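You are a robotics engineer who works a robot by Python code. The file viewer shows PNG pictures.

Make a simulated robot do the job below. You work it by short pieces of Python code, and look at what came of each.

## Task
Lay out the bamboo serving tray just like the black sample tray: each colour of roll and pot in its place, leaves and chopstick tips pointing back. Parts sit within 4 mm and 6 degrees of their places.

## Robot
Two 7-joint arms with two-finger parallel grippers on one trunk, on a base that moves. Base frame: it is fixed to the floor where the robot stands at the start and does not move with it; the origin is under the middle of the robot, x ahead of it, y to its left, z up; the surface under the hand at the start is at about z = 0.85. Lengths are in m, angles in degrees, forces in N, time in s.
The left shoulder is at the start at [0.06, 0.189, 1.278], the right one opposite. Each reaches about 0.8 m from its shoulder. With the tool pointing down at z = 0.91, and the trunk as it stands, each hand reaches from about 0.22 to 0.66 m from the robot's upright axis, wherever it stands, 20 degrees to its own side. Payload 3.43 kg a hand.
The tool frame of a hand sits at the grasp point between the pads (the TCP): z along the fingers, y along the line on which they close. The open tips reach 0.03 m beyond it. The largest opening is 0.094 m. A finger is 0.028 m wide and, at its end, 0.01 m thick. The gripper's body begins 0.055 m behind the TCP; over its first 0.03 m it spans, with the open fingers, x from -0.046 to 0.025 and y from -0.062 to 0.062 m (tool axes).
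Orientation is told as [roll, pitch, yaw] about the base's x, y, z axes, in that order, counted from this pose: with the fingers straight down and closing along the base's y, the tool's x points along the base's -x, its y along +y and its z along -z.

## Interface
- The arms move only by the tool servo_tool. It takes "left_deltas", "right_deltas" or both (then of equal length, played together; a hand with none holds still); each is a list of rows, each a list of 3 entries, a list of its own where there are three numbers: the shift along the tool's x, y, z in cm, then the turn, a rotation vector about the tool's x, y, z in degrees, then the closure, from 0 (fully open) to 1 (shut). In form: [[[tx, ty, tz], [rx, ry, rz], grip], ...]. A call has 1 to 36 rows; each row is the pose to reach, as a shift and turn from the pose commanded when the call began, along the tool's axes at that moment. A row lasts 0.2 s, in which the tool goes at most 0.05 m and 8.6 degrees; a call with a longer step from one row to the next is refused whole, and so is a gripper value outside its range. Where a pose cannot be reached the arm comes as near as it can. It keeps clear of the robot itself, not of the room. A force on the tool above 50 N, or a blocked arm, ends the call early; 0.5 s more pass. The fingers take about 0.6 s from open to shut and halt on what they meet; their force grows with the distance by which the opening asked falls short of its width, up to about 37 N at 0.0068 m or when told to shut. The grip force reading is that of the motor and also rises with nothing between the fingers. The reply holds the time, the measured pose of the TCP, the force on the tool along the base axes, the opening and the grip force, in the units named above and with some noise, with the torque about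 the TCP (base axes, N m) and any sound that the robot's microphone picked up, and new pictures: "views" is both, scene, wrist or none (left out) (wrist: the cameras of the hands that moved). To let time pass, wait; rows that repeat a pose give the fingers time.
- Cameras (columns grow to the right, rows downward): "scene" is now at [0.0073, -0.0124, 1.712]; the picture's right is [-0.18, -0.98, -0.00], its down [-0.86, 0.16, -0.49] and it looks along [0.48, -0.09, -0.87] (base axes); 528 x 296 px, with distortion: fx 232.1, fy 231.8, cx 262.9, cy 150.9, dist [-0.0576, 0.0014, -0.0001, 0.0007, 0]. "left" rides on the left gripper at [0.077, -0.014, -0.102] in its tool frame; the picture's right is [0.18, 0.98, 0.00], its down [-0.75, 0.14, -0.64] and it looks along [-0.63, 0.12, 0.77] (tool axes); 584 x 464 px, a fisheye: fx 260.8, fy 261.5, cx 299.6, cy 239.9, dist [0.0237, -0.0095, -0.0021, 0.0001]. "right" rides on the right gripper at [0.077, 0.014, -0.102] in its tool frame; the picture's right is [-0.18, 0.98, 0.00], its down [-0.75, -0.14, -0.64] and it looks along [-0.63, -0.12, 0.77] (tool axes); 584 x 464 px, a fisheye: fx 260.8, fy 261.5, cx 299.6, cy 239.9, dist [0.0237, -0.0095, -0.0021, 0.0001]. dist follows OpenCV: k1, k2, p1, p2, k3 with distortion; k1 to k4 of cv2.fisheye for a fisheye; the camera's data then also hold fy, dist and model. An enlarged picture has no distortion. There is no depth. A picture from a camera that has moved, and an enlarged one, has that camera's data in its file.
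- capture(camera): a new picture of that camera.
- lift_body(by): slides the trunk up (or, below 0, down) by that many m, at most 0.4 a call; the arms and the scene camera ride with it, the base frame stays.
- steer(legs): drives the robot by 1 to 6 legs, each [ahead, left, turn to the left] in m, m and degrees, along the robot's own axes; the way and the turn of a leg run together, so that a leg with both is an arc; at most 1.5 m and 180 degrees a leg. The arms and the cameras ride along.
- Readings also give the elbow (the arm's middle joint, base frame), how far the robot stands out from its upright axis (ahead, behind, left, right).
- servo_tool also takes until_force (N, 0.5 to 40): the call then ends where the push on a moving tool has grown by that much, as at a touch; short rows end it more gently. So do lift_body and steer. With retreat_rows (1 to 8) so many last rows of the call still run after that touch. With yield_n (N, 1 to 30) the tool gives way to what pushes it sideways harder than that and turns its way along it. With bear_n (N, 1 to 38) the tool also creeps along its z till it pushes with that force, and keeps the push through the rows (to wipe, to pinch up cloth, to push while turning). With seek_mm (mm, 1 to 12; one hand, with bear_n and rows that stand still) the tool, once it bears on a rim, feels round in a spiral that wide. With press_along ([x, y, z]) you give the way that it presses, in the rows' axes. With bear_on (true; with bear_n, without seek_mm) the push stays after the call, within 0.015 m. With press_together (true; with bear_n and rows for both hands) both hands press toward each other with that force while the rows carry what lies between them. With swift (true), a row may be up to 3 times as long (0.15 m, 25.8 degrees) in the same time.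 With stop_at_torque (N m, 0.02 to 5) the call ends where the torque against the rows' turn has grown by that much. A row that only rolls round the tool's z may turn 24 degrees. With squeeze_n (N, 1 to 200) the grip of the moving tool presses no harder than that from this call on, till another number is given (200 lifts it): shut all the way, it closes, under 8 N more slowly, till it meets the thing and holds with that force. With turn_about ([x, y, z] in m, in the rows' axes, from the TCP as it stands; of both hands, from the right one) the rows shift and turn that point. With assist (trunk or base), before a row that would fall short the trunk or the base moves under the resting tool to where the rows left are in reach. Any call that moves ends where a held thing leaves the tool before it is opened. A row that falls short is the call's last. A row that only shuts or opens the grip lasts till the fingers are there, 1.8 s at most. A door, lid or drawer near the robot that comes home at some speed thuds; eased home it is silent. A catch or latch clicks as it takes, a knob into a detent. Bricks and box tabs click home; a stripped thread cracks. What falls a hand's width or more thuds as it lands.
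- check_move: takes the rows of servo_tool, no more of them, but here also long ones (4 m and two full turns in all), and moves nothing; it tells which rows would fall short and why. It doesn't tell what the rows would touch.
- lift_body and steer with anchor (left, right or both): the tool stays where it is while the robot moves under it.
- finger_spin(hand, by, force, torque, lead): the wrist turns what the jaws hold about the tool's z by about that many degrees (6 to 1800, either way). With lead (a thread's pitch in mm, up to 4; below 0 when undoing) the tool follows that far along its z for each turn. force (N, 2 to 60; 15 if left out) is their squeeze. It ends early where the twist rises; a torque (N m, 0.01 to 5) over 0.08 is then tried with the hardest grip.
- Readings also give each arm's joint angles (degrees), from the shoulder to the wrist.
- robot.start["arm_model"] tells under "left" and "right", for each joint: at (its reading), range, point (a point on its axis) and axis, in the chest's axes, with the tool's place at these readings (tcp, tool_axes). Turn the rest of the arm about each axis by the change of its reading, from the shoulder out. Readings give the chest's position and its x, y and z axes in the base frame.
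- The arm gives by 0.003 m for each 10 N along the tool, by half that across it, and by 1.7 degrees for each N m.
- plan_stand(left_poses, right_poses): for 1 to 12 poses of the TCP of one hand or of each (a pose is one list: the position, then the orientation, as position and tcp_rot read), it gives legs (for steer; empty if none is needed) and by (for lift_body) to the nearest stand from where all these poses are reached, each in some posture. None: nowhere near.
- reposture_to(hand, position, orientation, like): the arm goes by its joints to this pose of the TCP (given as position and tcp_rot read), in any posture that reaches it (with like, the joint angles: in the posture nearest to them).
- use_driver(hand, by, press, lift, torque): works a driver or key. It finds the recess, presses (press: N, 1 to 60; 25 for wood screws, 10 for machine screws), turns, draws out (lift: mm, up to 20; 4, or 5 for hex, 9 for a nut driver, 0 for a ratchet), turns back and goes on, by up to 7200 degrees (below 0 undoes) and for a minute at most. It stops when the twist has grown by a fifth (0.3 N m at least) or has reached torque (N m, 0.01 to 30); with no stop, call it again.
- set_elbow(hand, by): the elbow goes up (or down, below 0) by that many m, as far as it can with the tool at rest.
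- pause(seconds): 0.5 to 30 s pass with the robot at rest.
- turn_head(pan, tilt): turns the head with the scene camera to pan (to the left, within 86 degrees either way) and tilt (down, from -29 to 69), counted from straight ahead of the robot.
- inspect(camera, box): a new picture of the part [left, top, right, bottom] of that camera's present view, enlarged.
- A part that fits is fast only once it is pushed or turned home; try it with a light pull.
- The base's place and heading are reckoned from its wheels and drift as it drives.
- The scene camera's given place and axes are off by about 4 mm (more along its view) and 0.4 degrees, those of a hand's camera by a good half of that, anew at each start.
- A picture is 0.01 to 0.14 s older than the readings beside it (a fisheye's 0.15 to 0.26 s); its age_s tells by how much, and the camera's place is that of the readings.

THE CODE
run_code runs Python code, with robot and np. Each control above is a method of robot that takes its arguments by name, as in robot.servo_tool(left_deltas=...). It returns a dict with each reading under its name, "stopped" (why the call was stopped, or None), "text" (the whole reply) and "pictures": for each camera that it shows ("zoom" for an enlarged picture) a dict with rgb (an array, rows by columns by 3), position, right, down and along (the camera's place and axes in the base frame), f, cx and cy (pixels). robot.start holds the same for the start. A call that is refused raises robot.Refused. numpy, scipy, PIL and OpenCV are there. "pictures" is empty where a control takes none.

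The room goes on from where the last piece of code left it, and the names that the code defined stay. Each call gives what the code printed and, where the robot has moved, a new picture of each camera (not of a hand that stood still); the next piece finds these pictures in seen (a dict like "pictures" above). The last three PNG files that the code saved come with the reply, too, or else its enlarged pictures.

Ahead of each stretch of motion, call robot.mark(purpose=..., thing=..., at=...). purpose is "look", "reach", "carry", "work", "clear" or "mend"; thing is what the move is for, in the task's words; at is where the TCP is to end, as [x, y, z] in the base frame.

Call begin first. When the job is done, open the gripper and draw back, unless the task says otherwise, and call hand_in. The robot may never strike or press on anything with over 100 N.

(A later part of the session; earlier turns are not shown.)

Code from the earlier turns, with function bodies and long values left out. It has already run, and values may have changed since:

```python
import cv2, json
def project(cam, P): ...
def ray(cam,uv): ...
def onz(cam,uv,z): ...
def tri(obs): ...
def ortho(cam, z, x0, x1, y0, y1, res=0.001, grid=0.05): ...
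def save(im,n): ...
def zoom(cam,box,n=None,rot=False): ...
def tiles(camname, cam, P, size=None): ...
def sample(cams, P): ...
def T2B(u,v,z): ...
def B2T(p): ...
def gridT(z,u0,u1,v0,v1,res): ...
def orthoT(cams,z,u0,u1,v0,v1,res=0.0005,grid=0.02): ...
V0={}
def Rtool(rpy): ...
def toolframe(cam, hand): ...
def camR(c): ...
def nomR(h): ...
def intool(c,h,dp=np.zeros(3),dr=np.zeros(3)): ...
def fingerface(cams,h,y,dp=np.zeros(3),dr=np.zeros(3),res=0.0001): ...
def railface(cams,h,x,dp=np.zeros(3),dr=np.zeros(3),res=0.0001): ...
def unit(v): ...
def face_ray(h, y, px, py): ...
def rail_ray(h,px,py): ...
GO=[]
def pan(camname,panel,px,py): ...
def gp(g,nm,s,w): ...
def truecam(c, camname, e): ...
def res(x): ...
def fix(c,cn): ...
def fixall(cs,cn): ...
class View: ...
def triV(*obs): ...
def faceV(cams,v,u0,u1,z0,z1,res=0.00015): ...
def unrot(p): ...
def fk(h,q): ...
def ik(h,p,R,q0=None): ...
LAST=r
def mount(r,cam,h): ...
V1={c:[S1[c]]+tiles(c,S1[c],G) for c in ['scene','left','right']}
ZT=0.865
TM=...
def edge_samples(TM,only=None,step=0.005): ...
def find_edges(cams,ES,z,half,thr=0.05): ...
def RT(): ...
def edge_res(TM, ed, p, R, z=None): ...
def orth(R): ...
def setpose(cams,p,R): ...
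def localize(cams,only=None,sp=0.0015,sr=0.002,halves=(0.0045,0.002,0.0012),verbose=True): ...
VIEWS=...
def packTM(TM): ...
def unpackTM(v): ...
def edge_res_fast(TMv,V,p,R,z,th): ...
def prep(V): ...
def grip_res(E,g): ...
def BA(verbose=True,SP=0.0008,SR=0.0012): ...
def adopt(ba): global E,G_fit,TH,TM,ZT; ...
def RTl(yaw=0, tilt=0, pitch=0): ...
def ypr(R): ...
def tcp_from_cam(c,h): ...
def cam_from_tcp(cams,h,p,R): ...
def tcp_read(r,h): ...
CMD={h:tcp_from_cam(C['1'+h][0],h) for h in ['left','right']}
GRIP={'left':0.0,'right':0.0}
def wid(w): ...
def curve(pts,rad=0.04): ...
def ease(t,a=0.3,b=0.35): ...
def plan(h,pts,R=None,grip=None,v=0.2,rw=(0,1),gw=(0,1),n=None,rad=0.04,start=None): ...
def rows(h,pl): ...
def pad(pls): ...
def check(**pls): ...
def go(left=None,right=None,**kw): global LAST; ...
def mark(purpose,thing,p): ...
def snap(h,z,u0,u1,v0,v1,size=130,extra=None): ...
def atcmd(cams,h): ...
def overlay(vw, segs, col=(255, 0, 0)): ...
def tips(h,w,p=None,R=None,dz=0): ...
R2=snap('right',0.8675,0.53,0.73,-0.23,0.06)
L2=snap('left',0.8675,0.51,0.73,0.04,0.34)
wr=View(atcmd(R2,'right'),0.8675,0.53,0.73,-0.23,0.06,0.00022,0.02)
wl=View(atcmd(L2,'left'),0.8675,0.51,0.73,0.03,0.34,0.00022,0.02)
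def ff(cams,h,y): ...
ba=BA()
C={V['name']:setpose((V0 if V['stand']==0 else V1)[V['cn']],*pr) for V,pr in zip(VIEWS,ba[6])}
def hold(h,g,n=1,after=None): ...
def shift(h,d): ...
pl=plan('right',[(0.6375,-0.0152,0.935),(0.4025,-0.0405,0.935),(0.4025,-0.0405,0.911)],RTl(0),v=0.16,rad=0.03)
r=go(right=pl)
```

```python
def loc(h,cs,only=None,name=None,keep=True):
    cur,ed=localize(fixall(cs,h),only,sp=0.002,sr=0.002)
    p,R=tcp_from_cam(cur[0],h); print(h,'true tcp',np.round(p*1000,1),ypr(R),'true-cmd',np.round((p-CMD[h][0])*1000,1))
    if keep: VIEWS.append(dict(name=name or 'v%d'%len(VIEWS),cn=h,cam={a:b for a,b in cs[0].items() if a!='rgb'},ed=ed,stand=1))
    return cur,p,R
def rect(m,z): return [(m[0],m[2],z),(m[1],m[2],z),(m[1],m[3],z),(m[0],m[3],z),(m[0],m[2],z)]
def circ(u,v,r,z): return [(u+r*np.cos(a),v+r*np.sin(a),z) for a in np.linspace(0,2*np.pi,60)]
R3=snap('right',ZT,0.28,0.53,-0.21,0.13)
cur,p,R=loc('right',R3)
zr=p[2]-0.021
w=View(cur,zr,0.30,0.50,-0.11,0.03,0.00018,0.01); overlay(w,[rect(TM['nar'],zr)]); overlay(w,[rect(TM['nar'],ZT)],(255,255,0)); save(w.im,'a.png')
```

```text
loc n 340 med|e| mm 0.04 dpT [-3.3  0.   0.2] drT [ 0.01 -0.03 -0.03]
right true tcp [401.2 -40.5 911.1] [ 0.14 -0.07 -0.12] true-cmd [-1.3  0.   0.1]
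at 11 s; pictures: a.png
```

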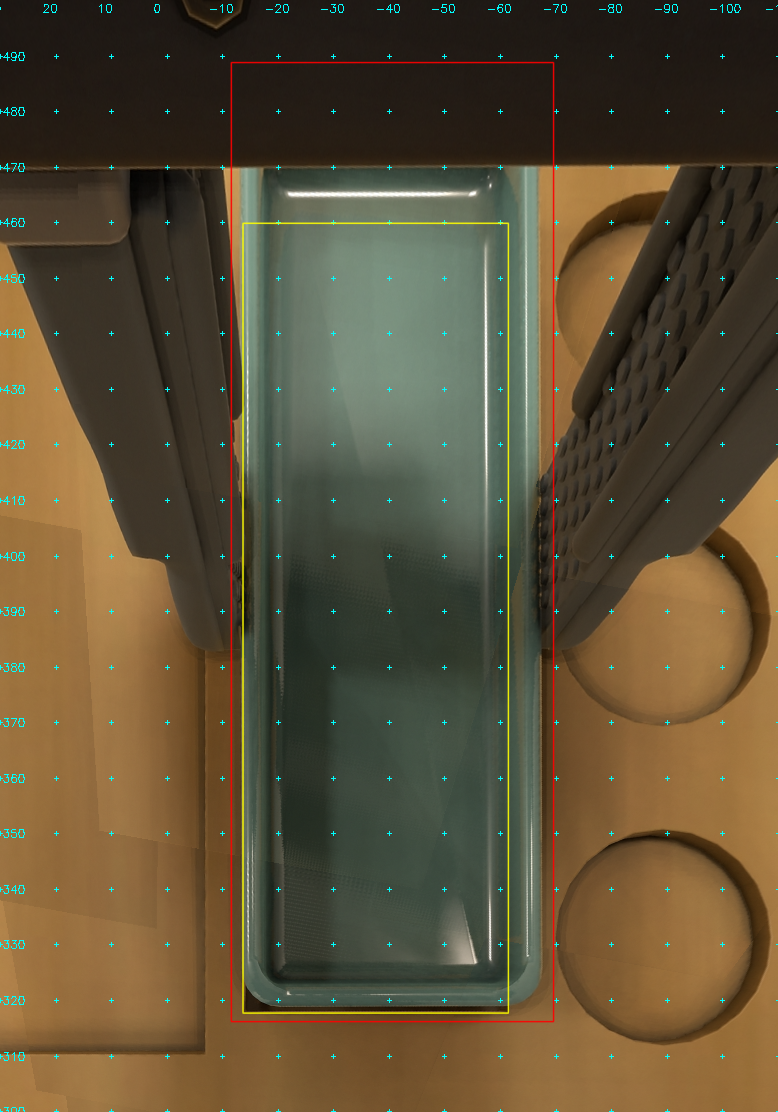

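```python
CMD['right']=(p,R)
pl=plan('right',[(p[0]-0.0006,p[1]-0.0001,0.8945)],RTl(0.1),v=0.025)
r=go(right=pl,until_force=3,views='none')
print(r['text'])
```

```text
t 12.5 right at [402.9 -40.4 896.7] err [2.3 0.2 2.2] ypr [-0.01 -0.1   0.1 ] F [-0.1, 0.1, -0.8] w 0.0547 gf 18.5 chest z 1.28
STOPPED stopped in row 5 (right hand): the force on the tool changed by as much as was asked; the commanded pose now lies on the row's line, as far along as the tool got
["right joints allow a turn about the tool's z of: [300.0, -360.0]", "stopped in row 5 (right hand): the force on the tool changed by as much as was asked; the commanded pose now lies on the row's line, as far along as the tool got"]
t: 12.5
left_position: [0.6452, 0.0567, 0.9155]
left_tcp_rot: [-0.3, 0.0, -9.4]
left_ft_force: [-0.8, 0.3, 0.9]
left_wrist_torque: [0.0, 0.0, -0.02]
left_gripper_width: 0.0135
left_finger_force: 0.1
left_joint angles: [-3.6, 62.3, 19.4, 69.5, 0.5, 28.7, 3.6]
left_elbow: [0.4878, 0.0985, 1.3457]
right_position: [0.3907, -0.1062, 0.8967]
right_tcp_rot: [-0.1, 0.1, -9.5]
right_ft_force: [-0.1, 0.1, -0.8]
right_wrist_torque: [-0.01, 0.1, 0.04]
right_gripper_width: 0.0547
right_finger_force: 18.5
right_joint angles: [-30.8, 41.8, 44.2, 98.6, 1.6, -4.7, 28.6]
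right_elbow: [0.3753, -0.1124, 1.3752]
right joints allow a turn about the tool's z of: [300.0, -360.0]
trunk travel left (down, up): [-0.853, 0.137]
robot x, y, heading: [0.1016, -0.0133, -9.8]
stands out: [0.571, 0.259, 0.259, 0.278]
chest position: [0.1035, -0.0096, 1.28]
chest axes: [[0.9851, -0.1719, -0.0021], [0.1719, 0.9851, -0.0005], [0.0022, 0.0001, 1.0]]
head pan, tilt: [-10.3, 60.8]
stopped in row 5 (right hand): the force on the tool changed by as much as was asked; the commanded pose now lies on the row's line, as far along as the tool got
at 12 s; pictures: scene, right
```

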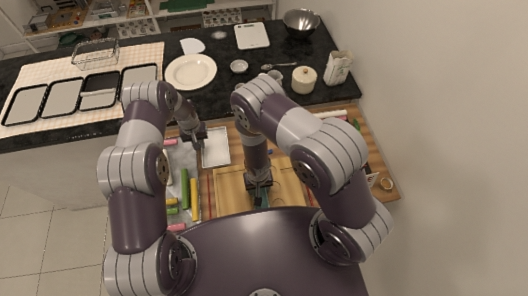

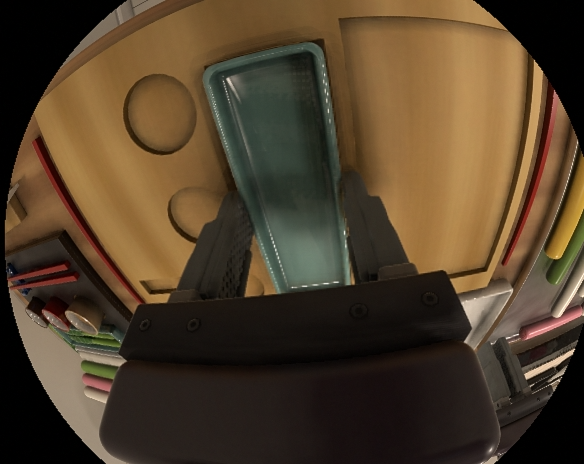

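```python
def sync(h,z=None,box=(0.28,0.53,-0.21,0.13),only=None,size=130):
    cs=snap(h,ZT,*box,size=size); cur,p,R=loc(h,cs,only); CMD[h]=(p,R); return cur
cur=sync('right'); p=CMD['right'][0]
shift('left',(-2.6,0,0.8))
mark('clear','teal leaf dish',(p[0],p[1],0.94))
r=go(right=hold('right',wid(0.064),2),views='none')
mark('reach','first leaf (right hand) and white roll plate (left hand)',(0.632,-0.0888,0.8825))
pr_=plan('right',[(p[0],p[1],0.945),(0.632,-0.0888,0.945),(0.632,-0.0888,0.912)],RTl(-0.5),wid(0.024),gw=(0.2,0.8),rad=0.035)
pl_=plan('left',[(0.6255,0.1634,0.8882)],RTl(-0.1),wid(0.011),v=0.04)
pl_=hold('left',GRIP['left'],len(pr_)-len(pl_))+pl_
r=go(left=pl_,right=pr_)
```

```text
loc n 320 med|e| mm 0.06 dpT [-3.3 -1.4  0.8] drT [ 0.08 -0.14  0.09]
right true tcp [399.9 -40.7 898.1] [ 0.13 -0.09 -0.15] true-cmd [-3.  -0.3  1.4]
t 13.2 right at [403.3 -40.9 897.9] err [ 3.4 -0.2 -0.2] ypr [ 0.09 -0.1   0.  ] F [0.4, 0.2, 0.0] w 0.0636 gf 0.2 chest z 1.28
["right joints allow a turn about the tool's z of: [300.0, -360.0]"]
t 15.8 left at [629.1 162.3 888.8] err [ 3.6 -1.1  0.6] ypr [ 0.09 -0.3   0.1 ] F [0.1, -0.2, 0.6] w 0.0115 gf 0.0 chest z 1.2761
t 15.8 right at [635.7 -90.2 910.4] err [ 3.7 -1.4 -1.6] ypr [-0.42  0.3   0.5 ] F [-0.2, 0.2, -0.9] w 0.0235 gf 0.2 chest z 1.2761
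["left joints allow a turn about the tool's z of: [170.0, -160.0]", "right joints allow a turn about the tool's z of: [160.0, -180.0]"]
at 16 s; pictures: scene, right, left, 226_zoom.png, 227_zoom.png, 228_zoom.png
```

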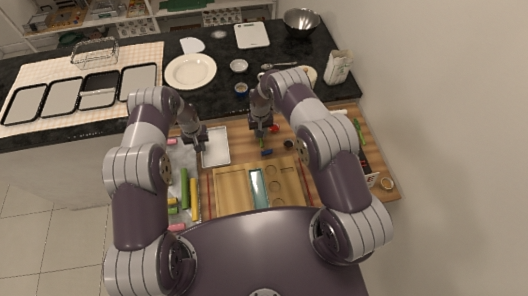

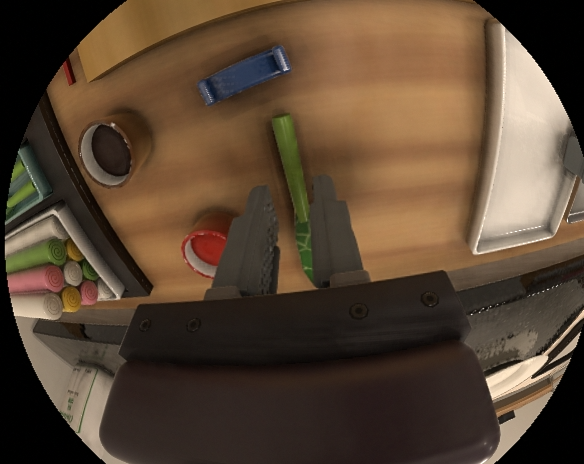

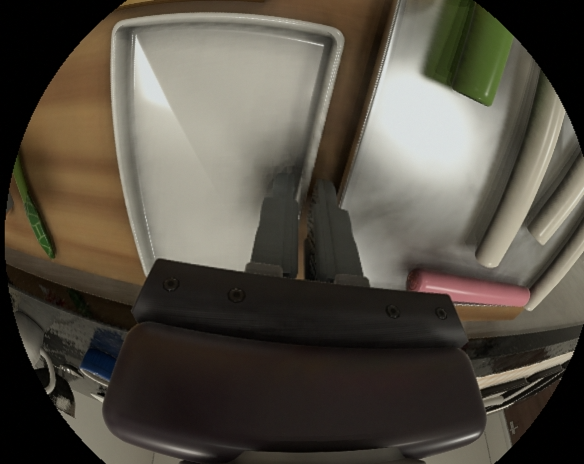

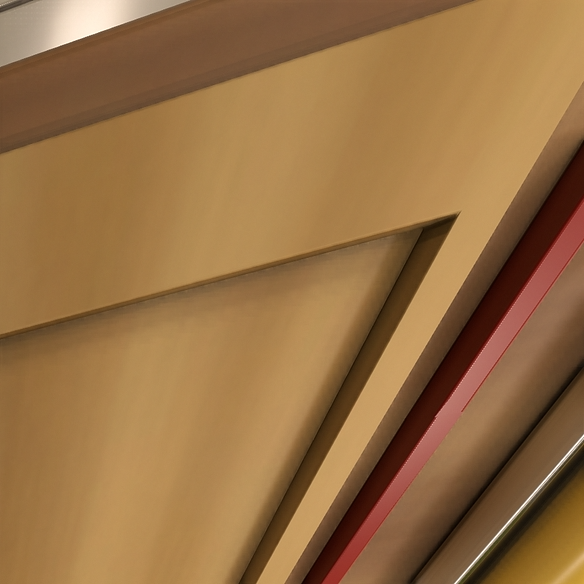

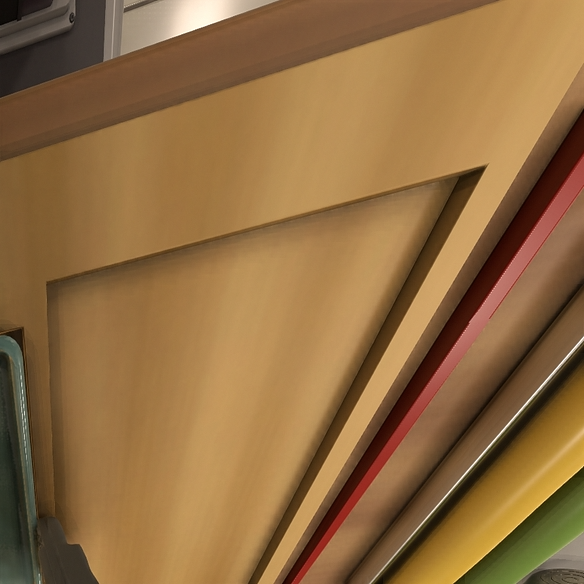

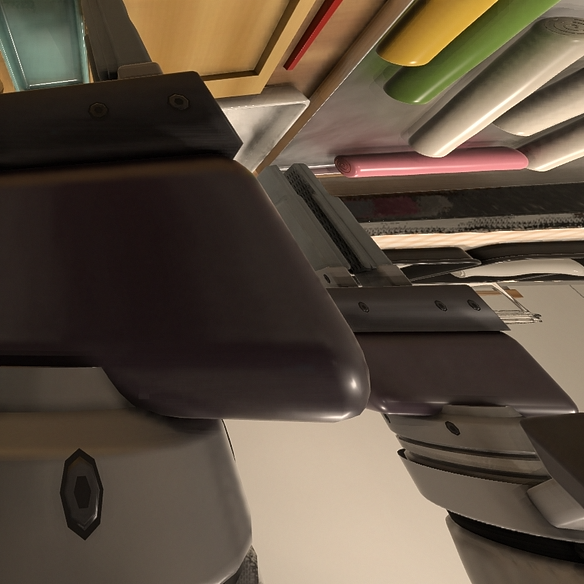

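```python
L3=snap('left',0.8675,0.51,0.73,0.04,0.30)
wl=View(atcmd(L3,'left'),0.8675,0.51,0.73,0.03,0.30,0.00022,0.02); save(wl.im,'a.png')
R4=snap('right',0.856,0.50,0.75,-0.23,-0.04)
wr=View(atcmd(R4,'right'),0.856,0.50,0.75,-0.23,-0.04,0.00022,0.02); overlay(wr,tips('right',0.024,dz=0.856-0.882)); save(wr.im,'b.png')
```

```text
at 16 s; pictures: a.png, b.png
```

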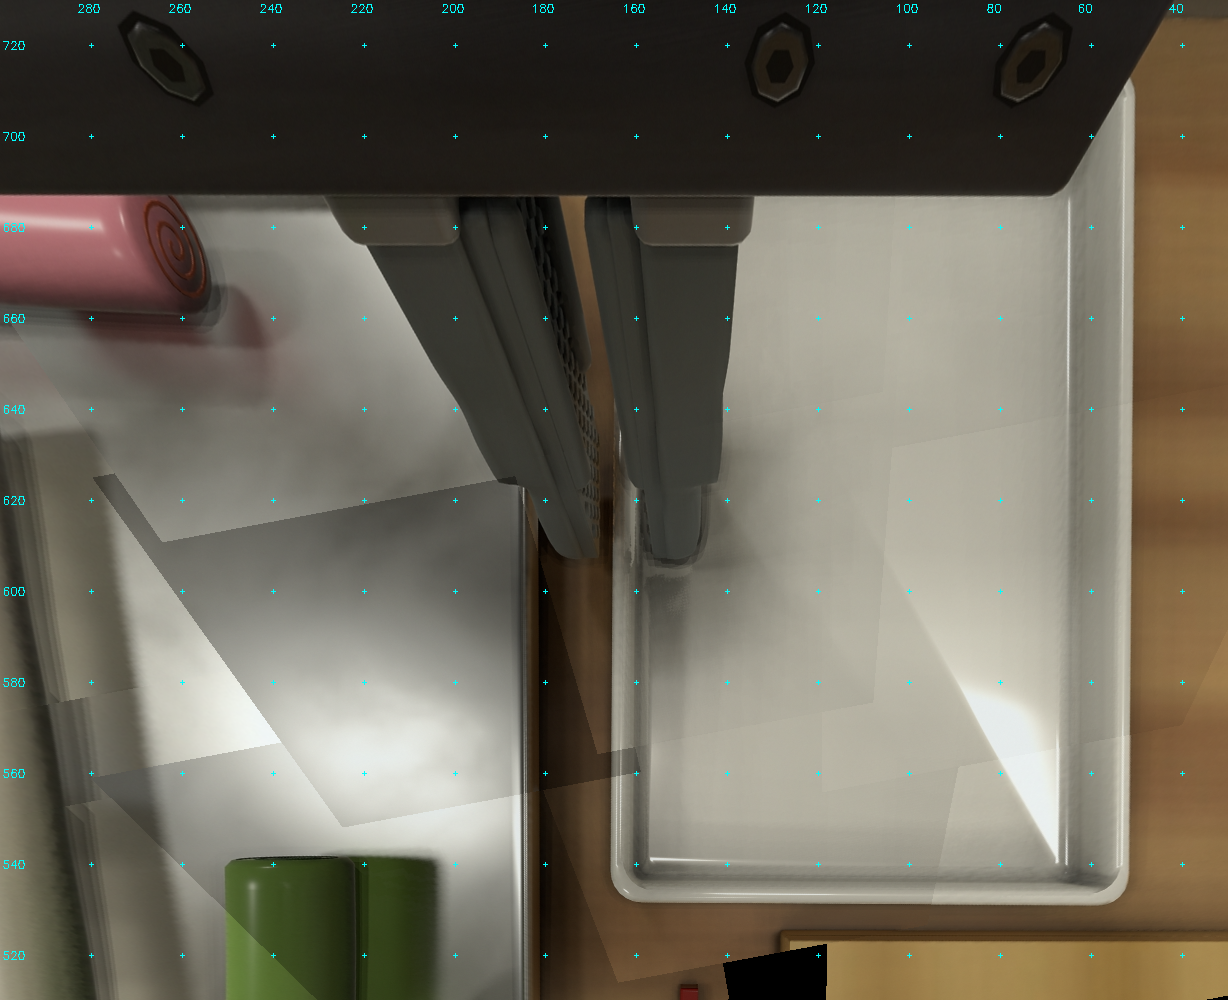

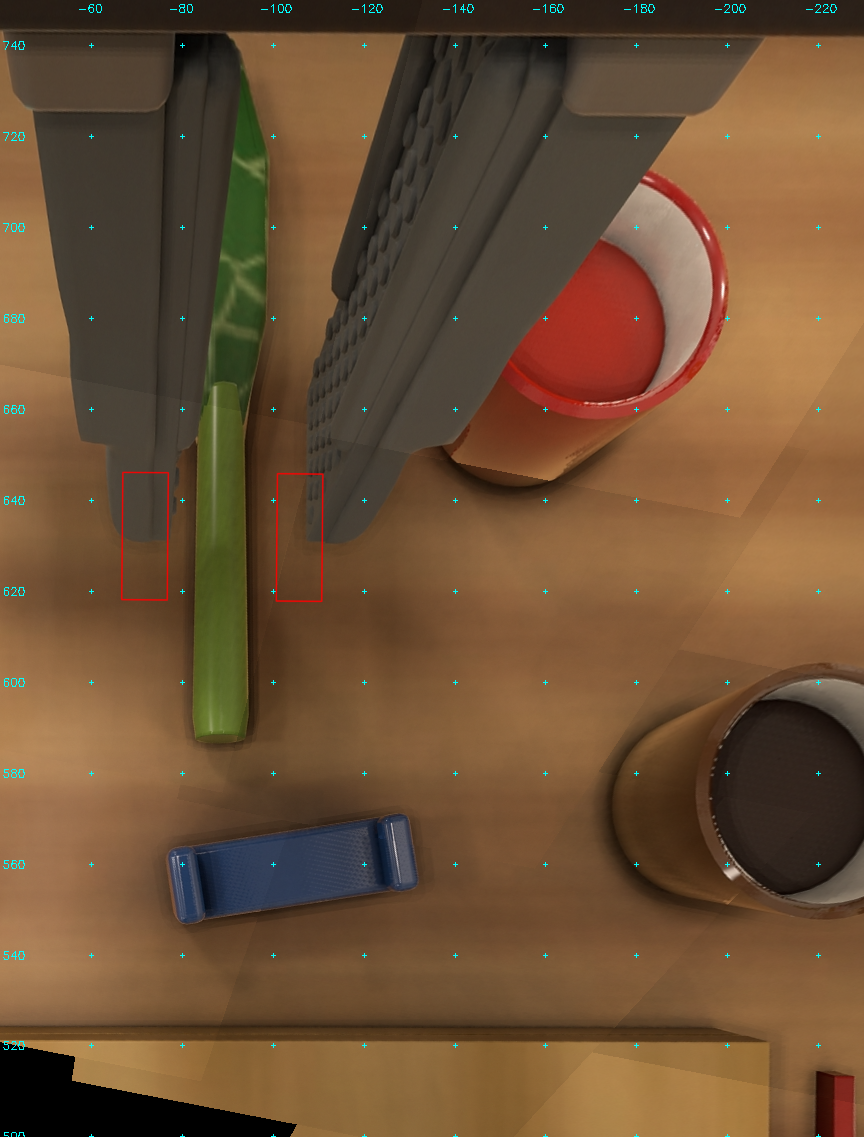

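```python
pl=plan('left',[(0.6255,0.1635,0.8873)],RTl(-0.15),wid(0.007),n=2)
pl+=hold('left',1.0,1,pl)
r=go(left=pl,squeeze_n=200,views='none')
assert not r['stopped'] and 0.001<r['left_gripper_width']<0.007
mark('carry','white roll plate',(0.4025,0.112,0.8955))
pl=plan('left',[(0.6255,0.1635,0.935),(0.4025,0.112,0.935),(0.4025,0.112,0.912)],RTl(0),v=0.13,rad=0.03)
r=go(left=pl); print(r['left_wrist_torque'])
L4=snap('left',ZT,0.28,0.53,-0.21,0.13)
cur,p,R=loc('left',L4)
zr=p[2]-0.021
w=View(cur,zr,0.29,0.50,-0.03,0.15,0.00018,0.01); overlay(w,[rect(TM['big'],zr)]); overlay(w,[rect(TM['big'],ZT)],(255,255,0)); save(w.im,'a.png')
```

```text
t 17.0 left at [628.5 162.5 888.9] err [ 3.  -1.   1.6] ypr [-0.11 -0.3   0.3 ] F [-0.3, -0.2, 3.5] w 0.0033 gf 36.9 chest z 1.2762
["left joints allow a turn about the tool's z of: [170.0, -160.0]"]
t 20.5 left at [405.2 111.5 913. ] err [ 2.7 -0.5  1. ] ypr [-0.01 -0.2   0.3 ] F [0.1, -0.5, -3.5] w 0.0033 gf 37.2 chest z 1.2775
["left joints allow a turn about the tool's z of: [350.0, -310.0]"]
[0.16, -0.06, 0.0]
loc n 219 med|e| mm 0.12 dpT [-3.5 -0.6  2.5] drT [ 0.17 -0.1   0.14]
left true tcp [401.9 110.1 915.6] [0.15 0.05 0.25] true-cmd [-0.6 -1.9  3.6]
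at 21 s; pictures: scene, left, a.png
```

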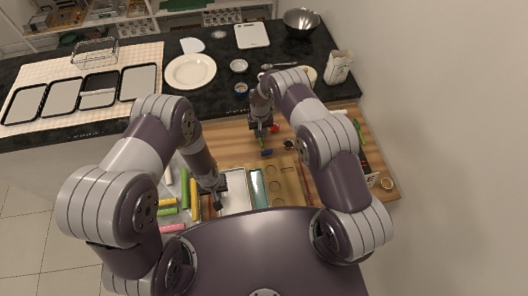

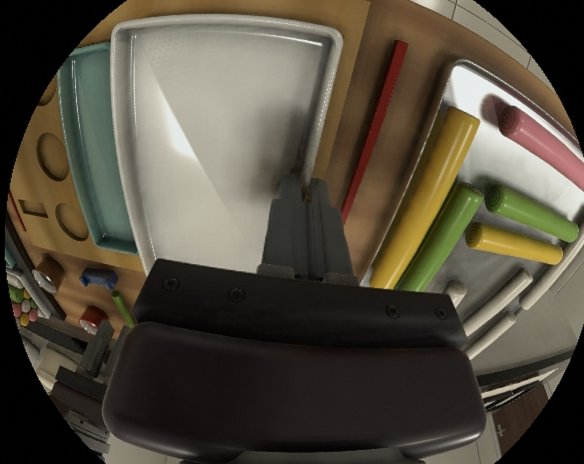

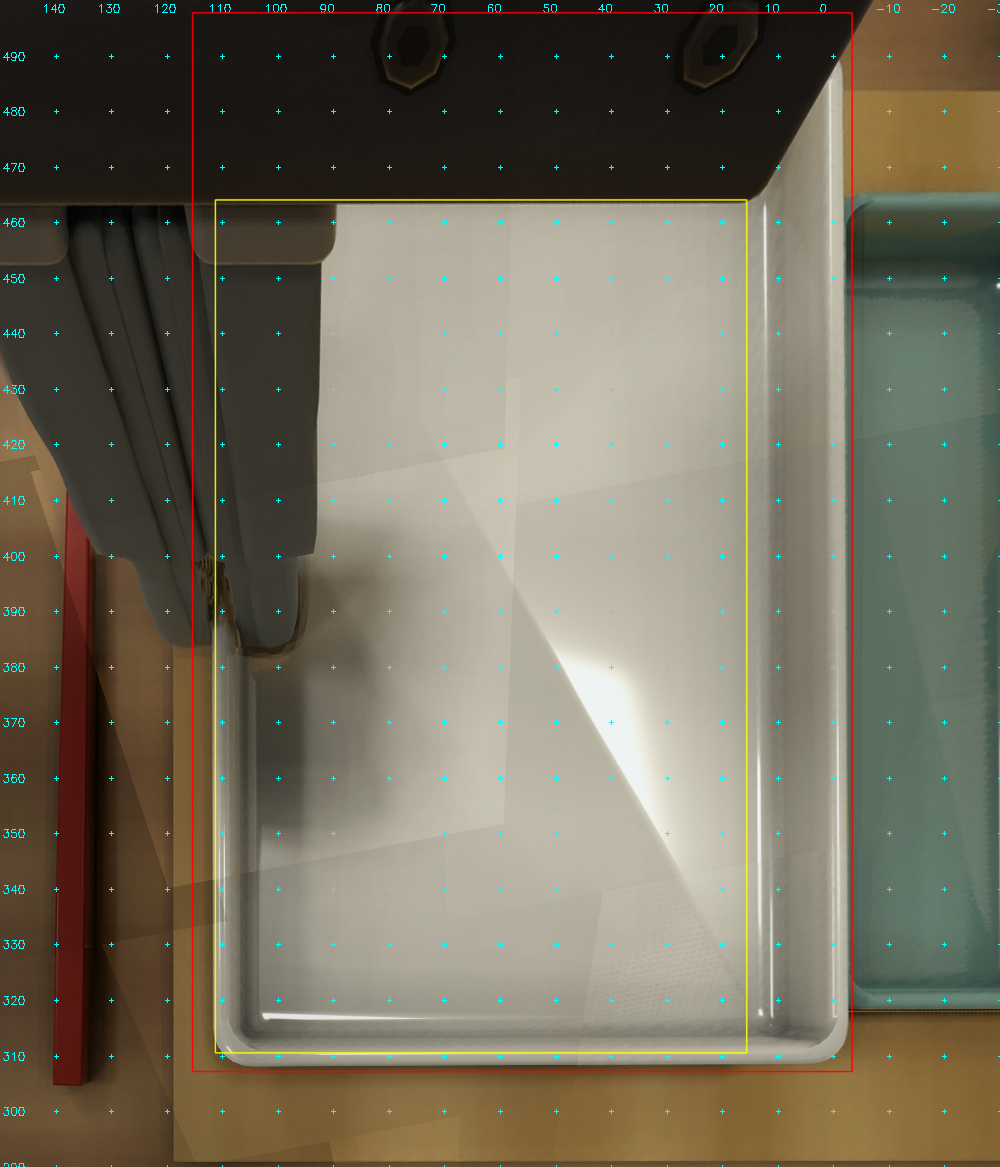

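```python
CMD['left']=(p,R)
pl=plan('left',[(p[0]+0.0007,p[1]+0.0017,0.909),(p[0]+0.0007,p[1]+0.0017,0.8945)],RTl(0.0),v=0.025,rw=(0,0.4))
r=go(left=pl,until_force=5,views='none'); print(r['left_wrist_torque'])
L5=snap('left',ZT,0.28,0.53,-0.21,0.13)
cur,p,R=loc('left',L5)
zr=p[2]-0.021
w=View(cur,zr,0.29,0.50,-0.08,0.15,0.00018,0.01); overlay(w,[rect(TM['big'],zr)]); overlay(w,[rect(TM['big'],ZT)],(255,255,0)); save(w.im,'a.png')
```

```text
t 22.4 left at [405.4 113.7 896.8] err [2.8 1.9 2.3] ypr [-0.01 -0.5   0.1 ] F [0.0, 0.5, -1.7] w 0.0033 gf 36.7 chest z 1.2775
STOPPED stopped in row 7 (left hand): the force on the tool changed by as much as was asked; the commanded pose now lies on the row's line, as far along as the tool got
["left joints allow a turn about the tool's z of: [350.0, -310.0]", "stopped in row 7 (left hand): the force on the tool changed by as much as was asked; the commanded pose now lies on the row's line, as far along as the tool got"]
[0.15, 0.07, -0.03]
loc n 198 med|e| mm 0.15 dpT [-4.6 -0.5  0.7] drT [-0.14  0.04 -0.15]
left true tcp [403.  113.4 897.9] [-0.13 -0.55  0.02] true-cmd [-2.4 -0.3  1.1]
at 22 s; pictures: scene, left, a.png
```

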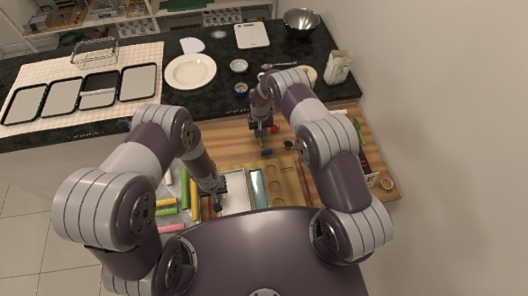

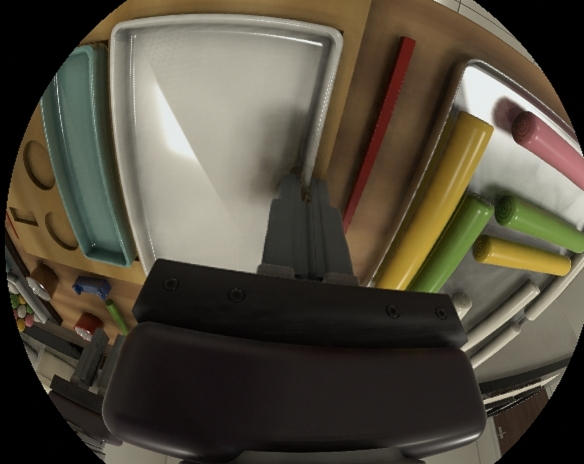

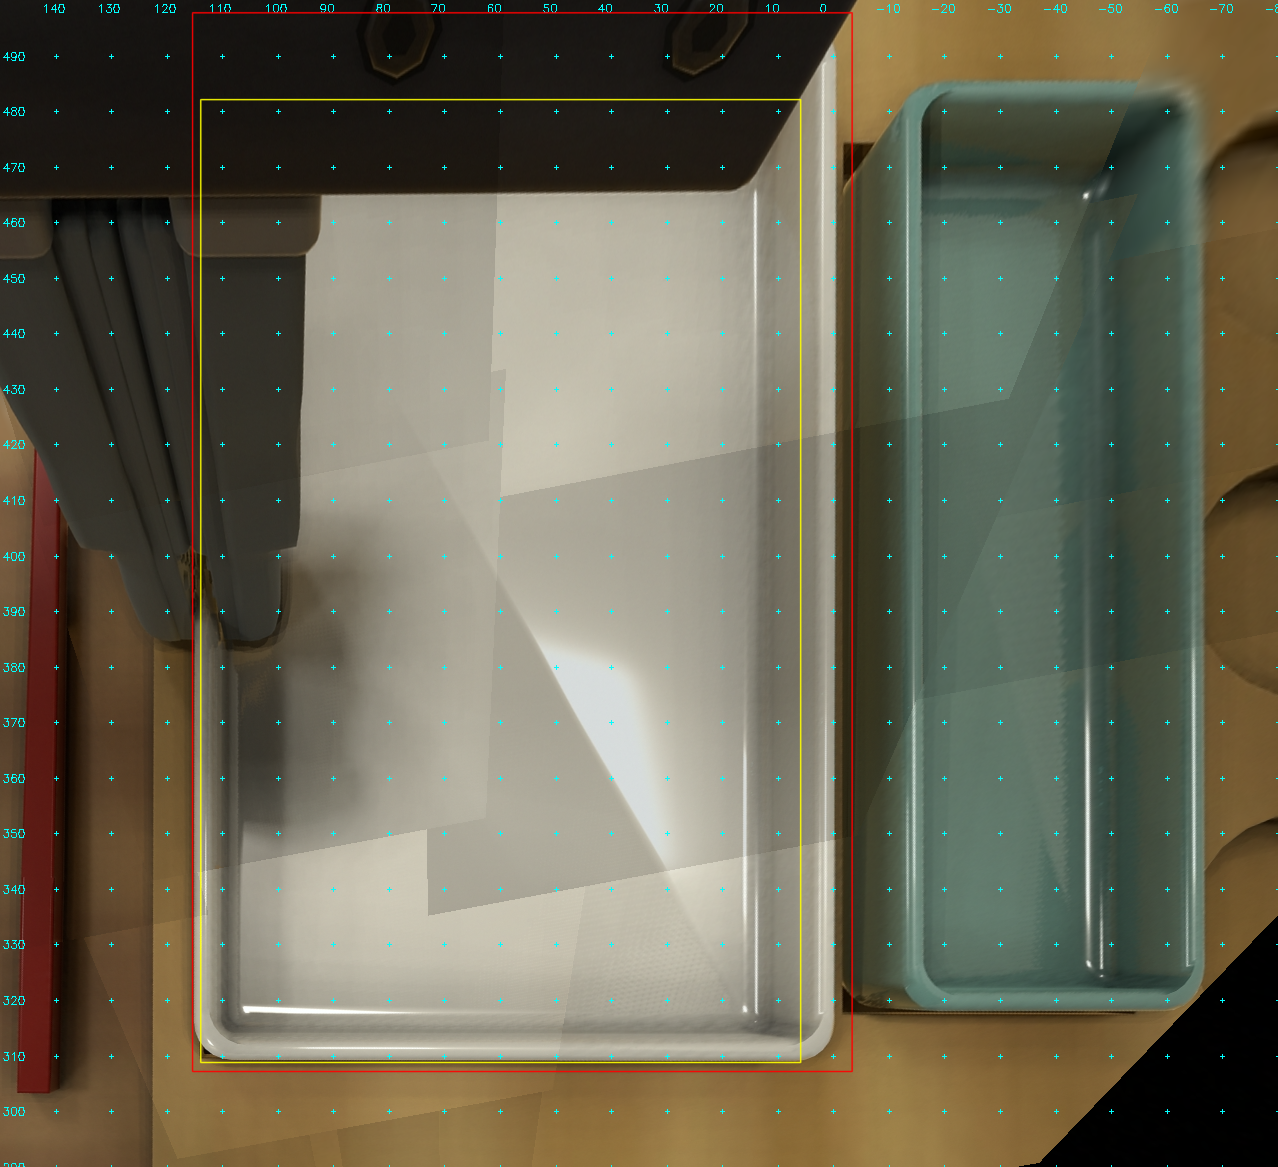

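```python
CMD['left']=(p,R)
L6=setpose(snap('left',0.865,0.28,0.56,0.13,0.36),cur[0]['position'],camR(cur[0]))
a=View(L6,0.865,0.28,0.44,0.13,0.30,0.00025,0.01); b=View(C['1left'],0.865,0.28,0.44,0.13,0.30,0.00025,0.01); c=View(C['0left'],0.865,0.28,0.44,0.13,0.30,0.00025,0.01); d=View(C['1right'],0.865,0.28,0.44,0.13,0.30,0.00025,0.01)
save(np.vstack([np.hstack([a.im,b.im]),np.hstack([c.im,d.im])]),'a.png'); print(a.o,b.o,c.o,d.o,a.im.shape)
```

```text
[0.3251 0.099  1.0017] [0.4297 0.0653 1.2226] [0.3123 0.113  1.2229] [ 0.3241 -0.1574  1.2076] (640, 680, 3)
at 22 s; pictures: a.png
```

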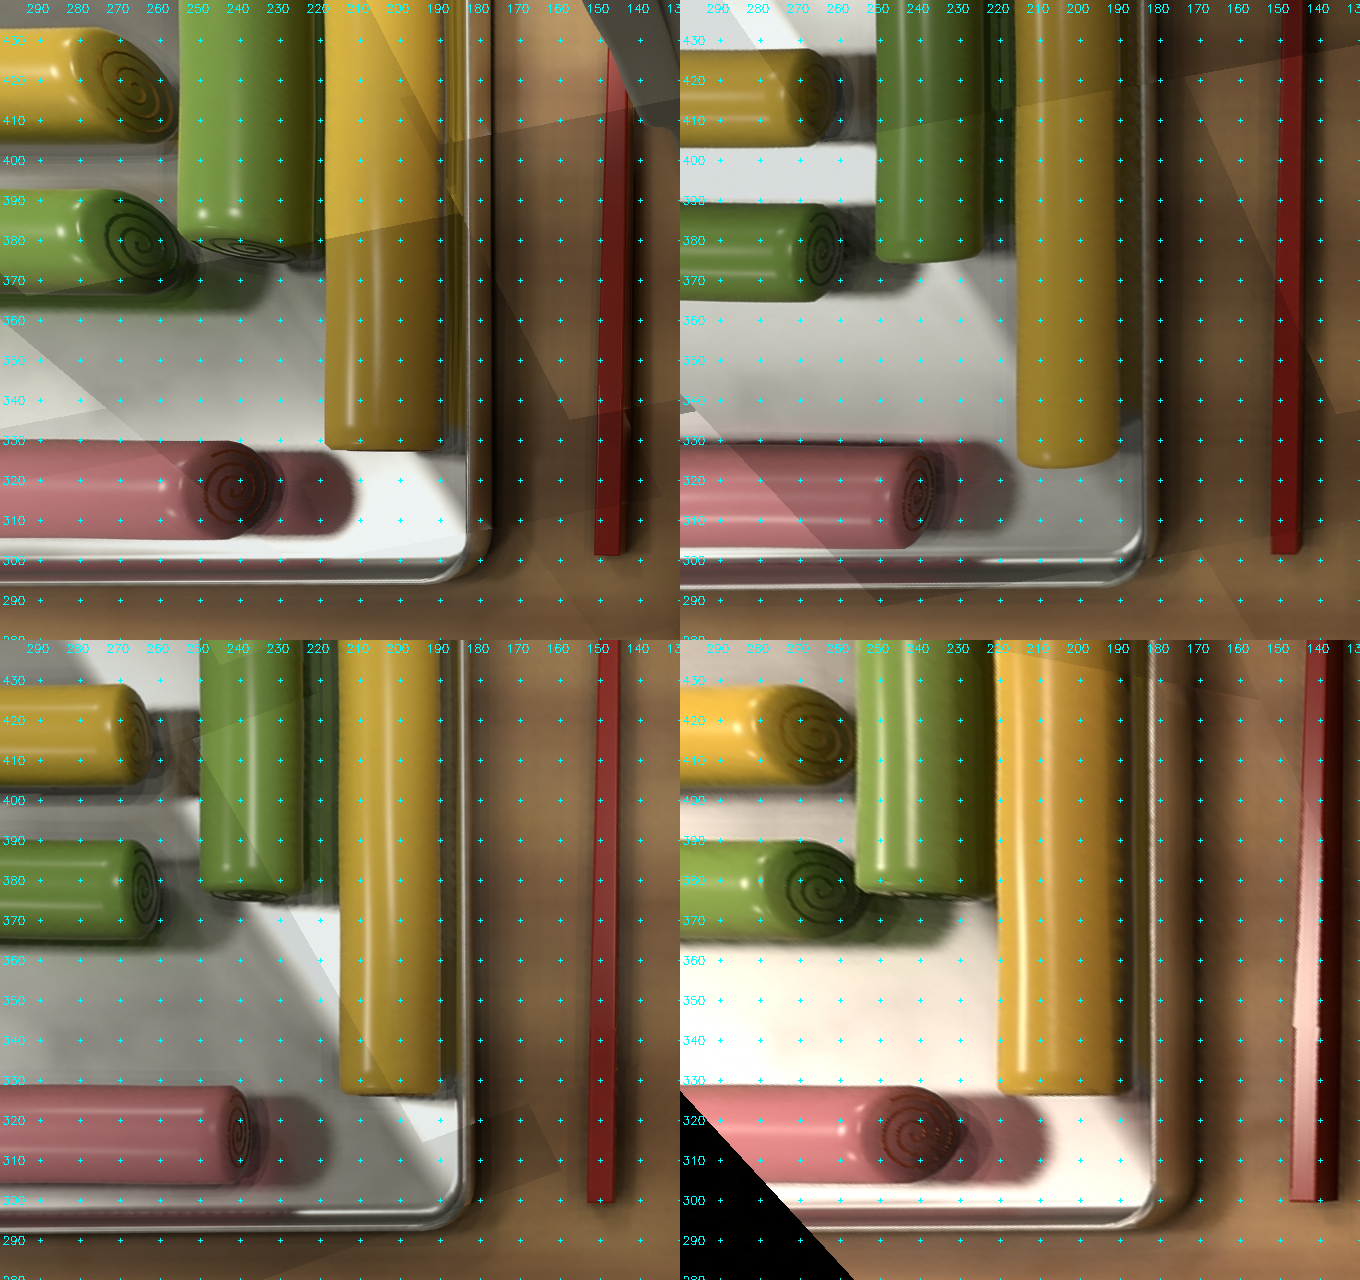

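```python
p,R=CMD['left']
print('left stick',triV((a,607,554),(b,1286-680,553),(c,601,1201-640)))
mark('clear','white roll plate',(p[0],p[1]-0.001,0.925))
pl=plan('left',[(p[0],p[1]-0.001,p[2]-0.0003)],RTl(-0.1),n=1)
pl+=hold('left',wid(0.010),2,pl)
r=go(left=pl,views='none')
p,R=CMD['left']
mark('reach','first leaf (right hand) and left chopstick (left hand)',(0.632,-0.0886,0.8825))
pl_=plan('left',[(p[0],p[1],0.925),(0.394,0.1485,0.925),(0.394,0.1485,0.915)],RTl(-1.0),wid(0.018),gw=(0.4,0.9),v=0.1,rad=0.015)
pr_=plan('right',[(0.634,-0.0886,0.8825)],RTl(-0.5),wid(0.018),v=0.05)
r=go(left=pl_,right=pr_,views='none')
r=go(right=hold('right',1.0),squeeze_n=8)
save(np.zeros((8,8,3),np.uint8),'a.png')
```

```text
left stick (array([299.9, 150.2, 859.1]), [np.float64(0.62), np.float64(0.41), np.float64(0.38)])
t 23.4 left at [406.3 112.6 895.5] err [ 3.3  0.2 -2.1] ypr [-0.01  0.1   0.2 ] F [0.5, 0.2, -0.3] w 0.009 gf 0.1 chest z 1.2775
["left joints allow a turn about the tool's z of: [190.0, -310.0]"]
t 24.8 left at [398.  146.8 913.4] err [ 4.  -1.7 -1.6] ypr [-0.61  0.2   0.2 ] F [1.0, -0.6, 0.2] w 0.0181 gf 0.1 chest z 1.2775
t 24.8 right at [635.4 -90.8 881. ] err [ 1.4 -2.2 -1.5] ypr [-0.42  0.3   0.2 ] F [1.3, -0.6, -1.1] w 0.018 gf 0.2 chest z 1.2775
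["left joints allow a turn about the tool's z of: [180.0, -320.0]", "right joints allow a turn about the tool's z of: [160.0, -180.0]"]
t 25.5 right at [635.5 -89.  881.4] err [ 1.5 -0.4 -1.1] ypr [-0.42  0.3   0.3 ] F [-0.5, 0.0, 1.3] w 0.016 gf 9.3 chest z 1.2775
["right joints allow a turn about the tool's z of: [160.0, -180.0]"]
at 26 s; pictures: scene, right, left, a.png
```

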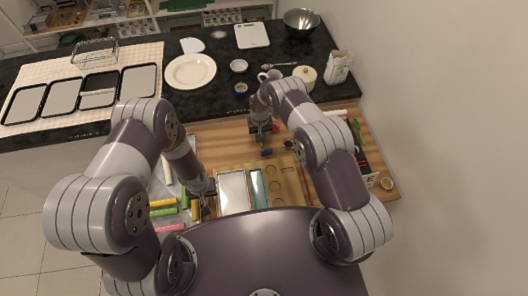

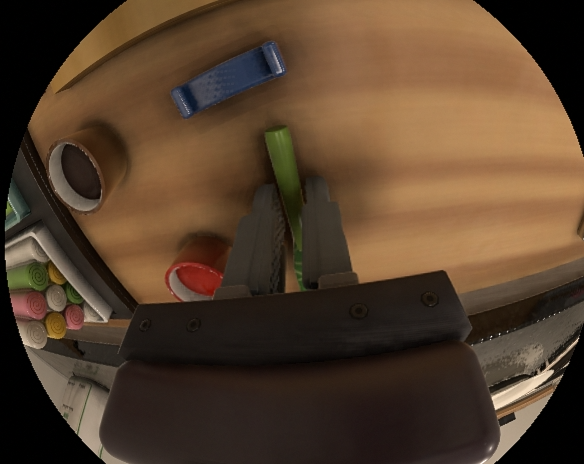

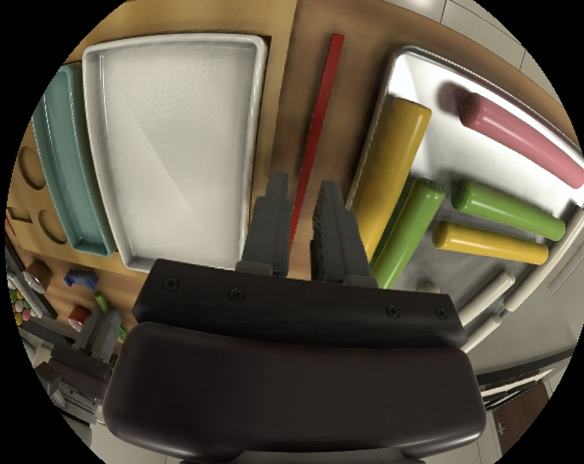

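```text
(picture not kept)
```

```python
print(LAST['text'][400:900])
R5=snap('right',0.856,0.54,0.70,-0.15,-0.04,size=100)
wr=View(atcmd(R5,'right'),0.856,0.54,0.70,-0.15,-0.04,0.00015,0.01,0.8); overlay(wr,tips('right',0.016)); save(wr.im,'a.png')
z=zoom('right',[235,150,345,260],'b.png',True)
```

```text
3, -9.9]
right_ft_force: [-0.5, 0.0, 1.3]
right_mean force: [-0.03, 0.13, 0.04]
right_wrist_torque: [-0.01, -0.03, 0.0]
right_gripper_width: 0.016
right_finger_force: 9.3
right_joint angles: [-11.3, 70.0, 20.5, 56.5, 0.4, 33.1, 11.0]
right_elbow: [0.4343, -0.2012, 1.2952]
right joints allow a turn about the tool's z of: [160.0, -180.0]
trunk travel left (down, up): [-0.849, 0.141]
robot x, y, heading: [0.1016, -0.0133, -9.8]
stands out: [0.585, 0.259, 0.266, 0.266]
chest position: [0.1028, -0.00
at 26 s; pictures: a.png, b.png
```

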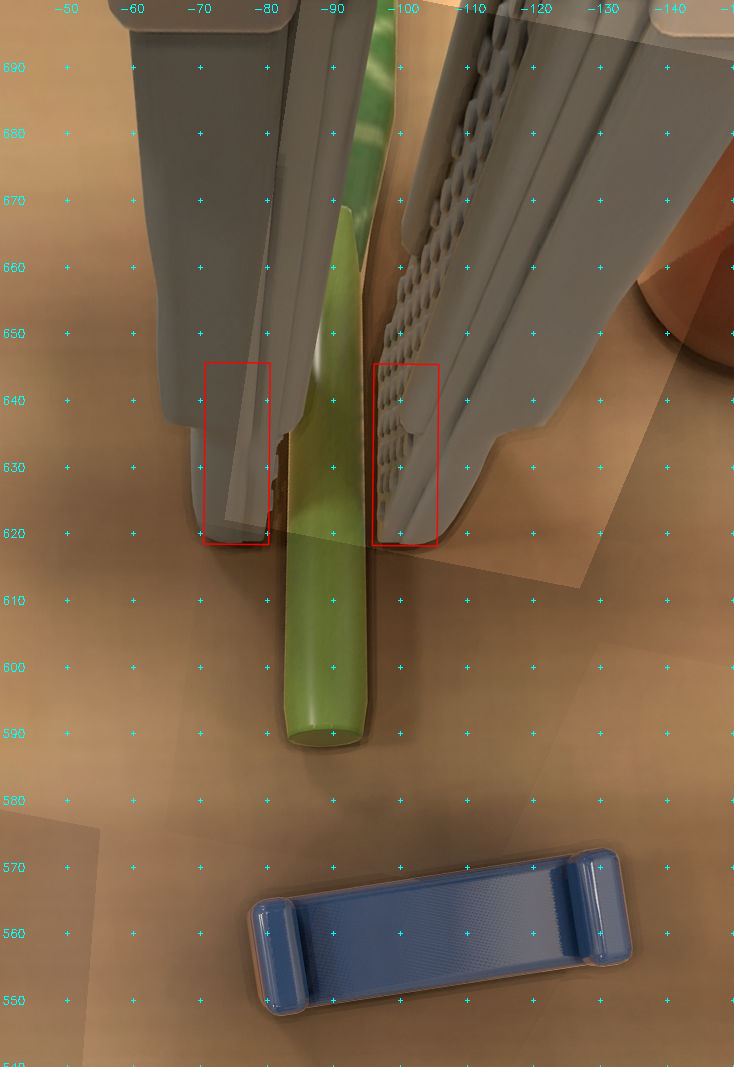

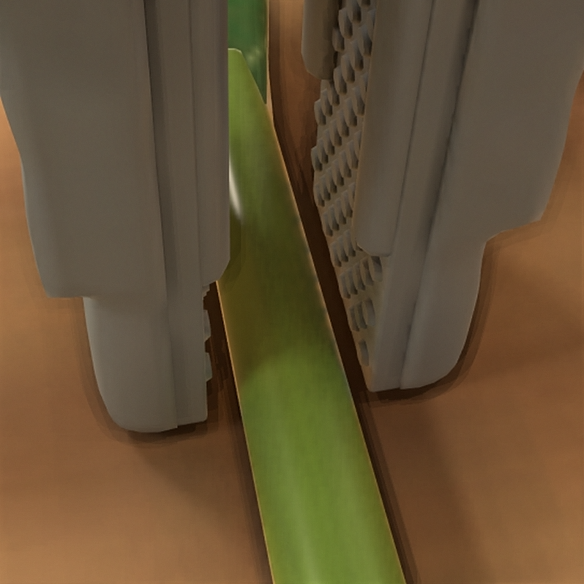

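```python
r=go(right=hold('right',1.0,3),squeeze_n=10,views='none')
z=zoom('right',[235,150,345,260],'b.png',True)
```

```text
t 26.2 right at [635.5 -89.1 881.4] err [ 1.5 -0.5 -1.1] ypr [-0.42  0.3   0.3 ] F [-1.3, -0.2, 0.4] w 0.016 gf 9.8 chest z 1.2775
["right joints allow a turn about the tool's z of: [160.0, -180.0]"]
at 26 s; pictures: scene, b.png
```

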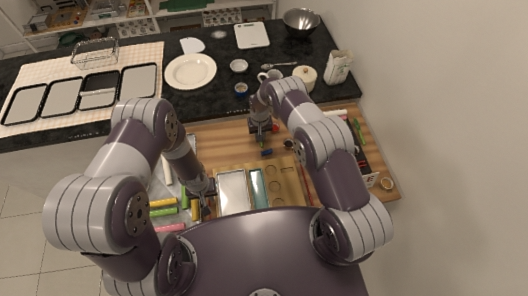

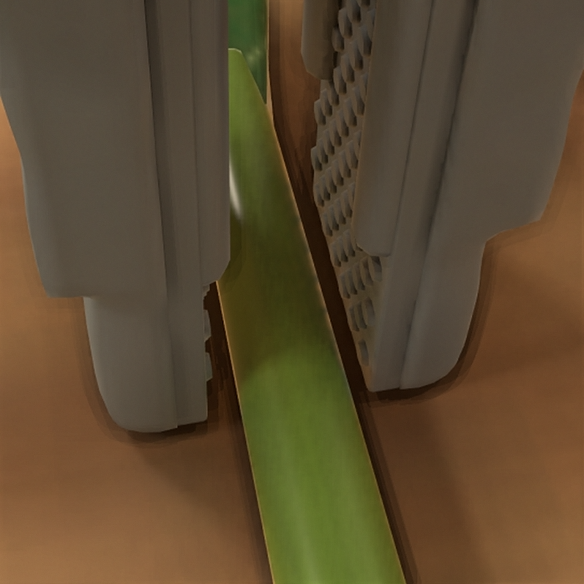

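```python
mark('carry','first leaf',(0.372,-0.0295,0.9075))
pl=plan('right',[(0.634,-0.0886,0.935),(0.372,-0.0295,0.935),(0.372,-0.0295,0.913)],RTl(0),v=0.16,rad=0.03)
r=go(right=pl)
R6=snap('right',ZT,0.28,0.53,-0.21,0.13)
cur,p,R=loc('right',R6)
zl=p[2]-0.026
w=View(cur,zl,0.30,0.47,-0.10,0.02,0.00015,0.01); overlay(w,[[(0.3278,-0.0295,zl),(0.477,-0.0295,zl)],[(0.3278,-0.024,zl),(0.3278,-0.035,zl)]]); overlay(w,[rect([0.3182,0.4868,-0.0675,-0.0135],0.8765)],(255,255,0)); save(w.im,'a.png')
```

```text
t 29.6 right at [374.9 -32.  912.3] err [ 2.9 -2.5 -0.7] ypr [-0.02  0.2   0.5 ] F [-0.7, 0.6, 0.2] w 0.016 gf 9.4 chest z 1.276
["right joints allow a turn about the tool's z of: [300.0, -200.0]"]
loc n 160 med|e| mm 0.05 dpT [-3.  -2.3  2.2] drT [ 0.37  0.11 -0.06]
right true tcp [371.4 -31.7 913.3] [0.03 0.56 0.6 ] true-cmd [-0.6 -2.2  0.3]
at 30 s; pictures: scene, right, a.png
```

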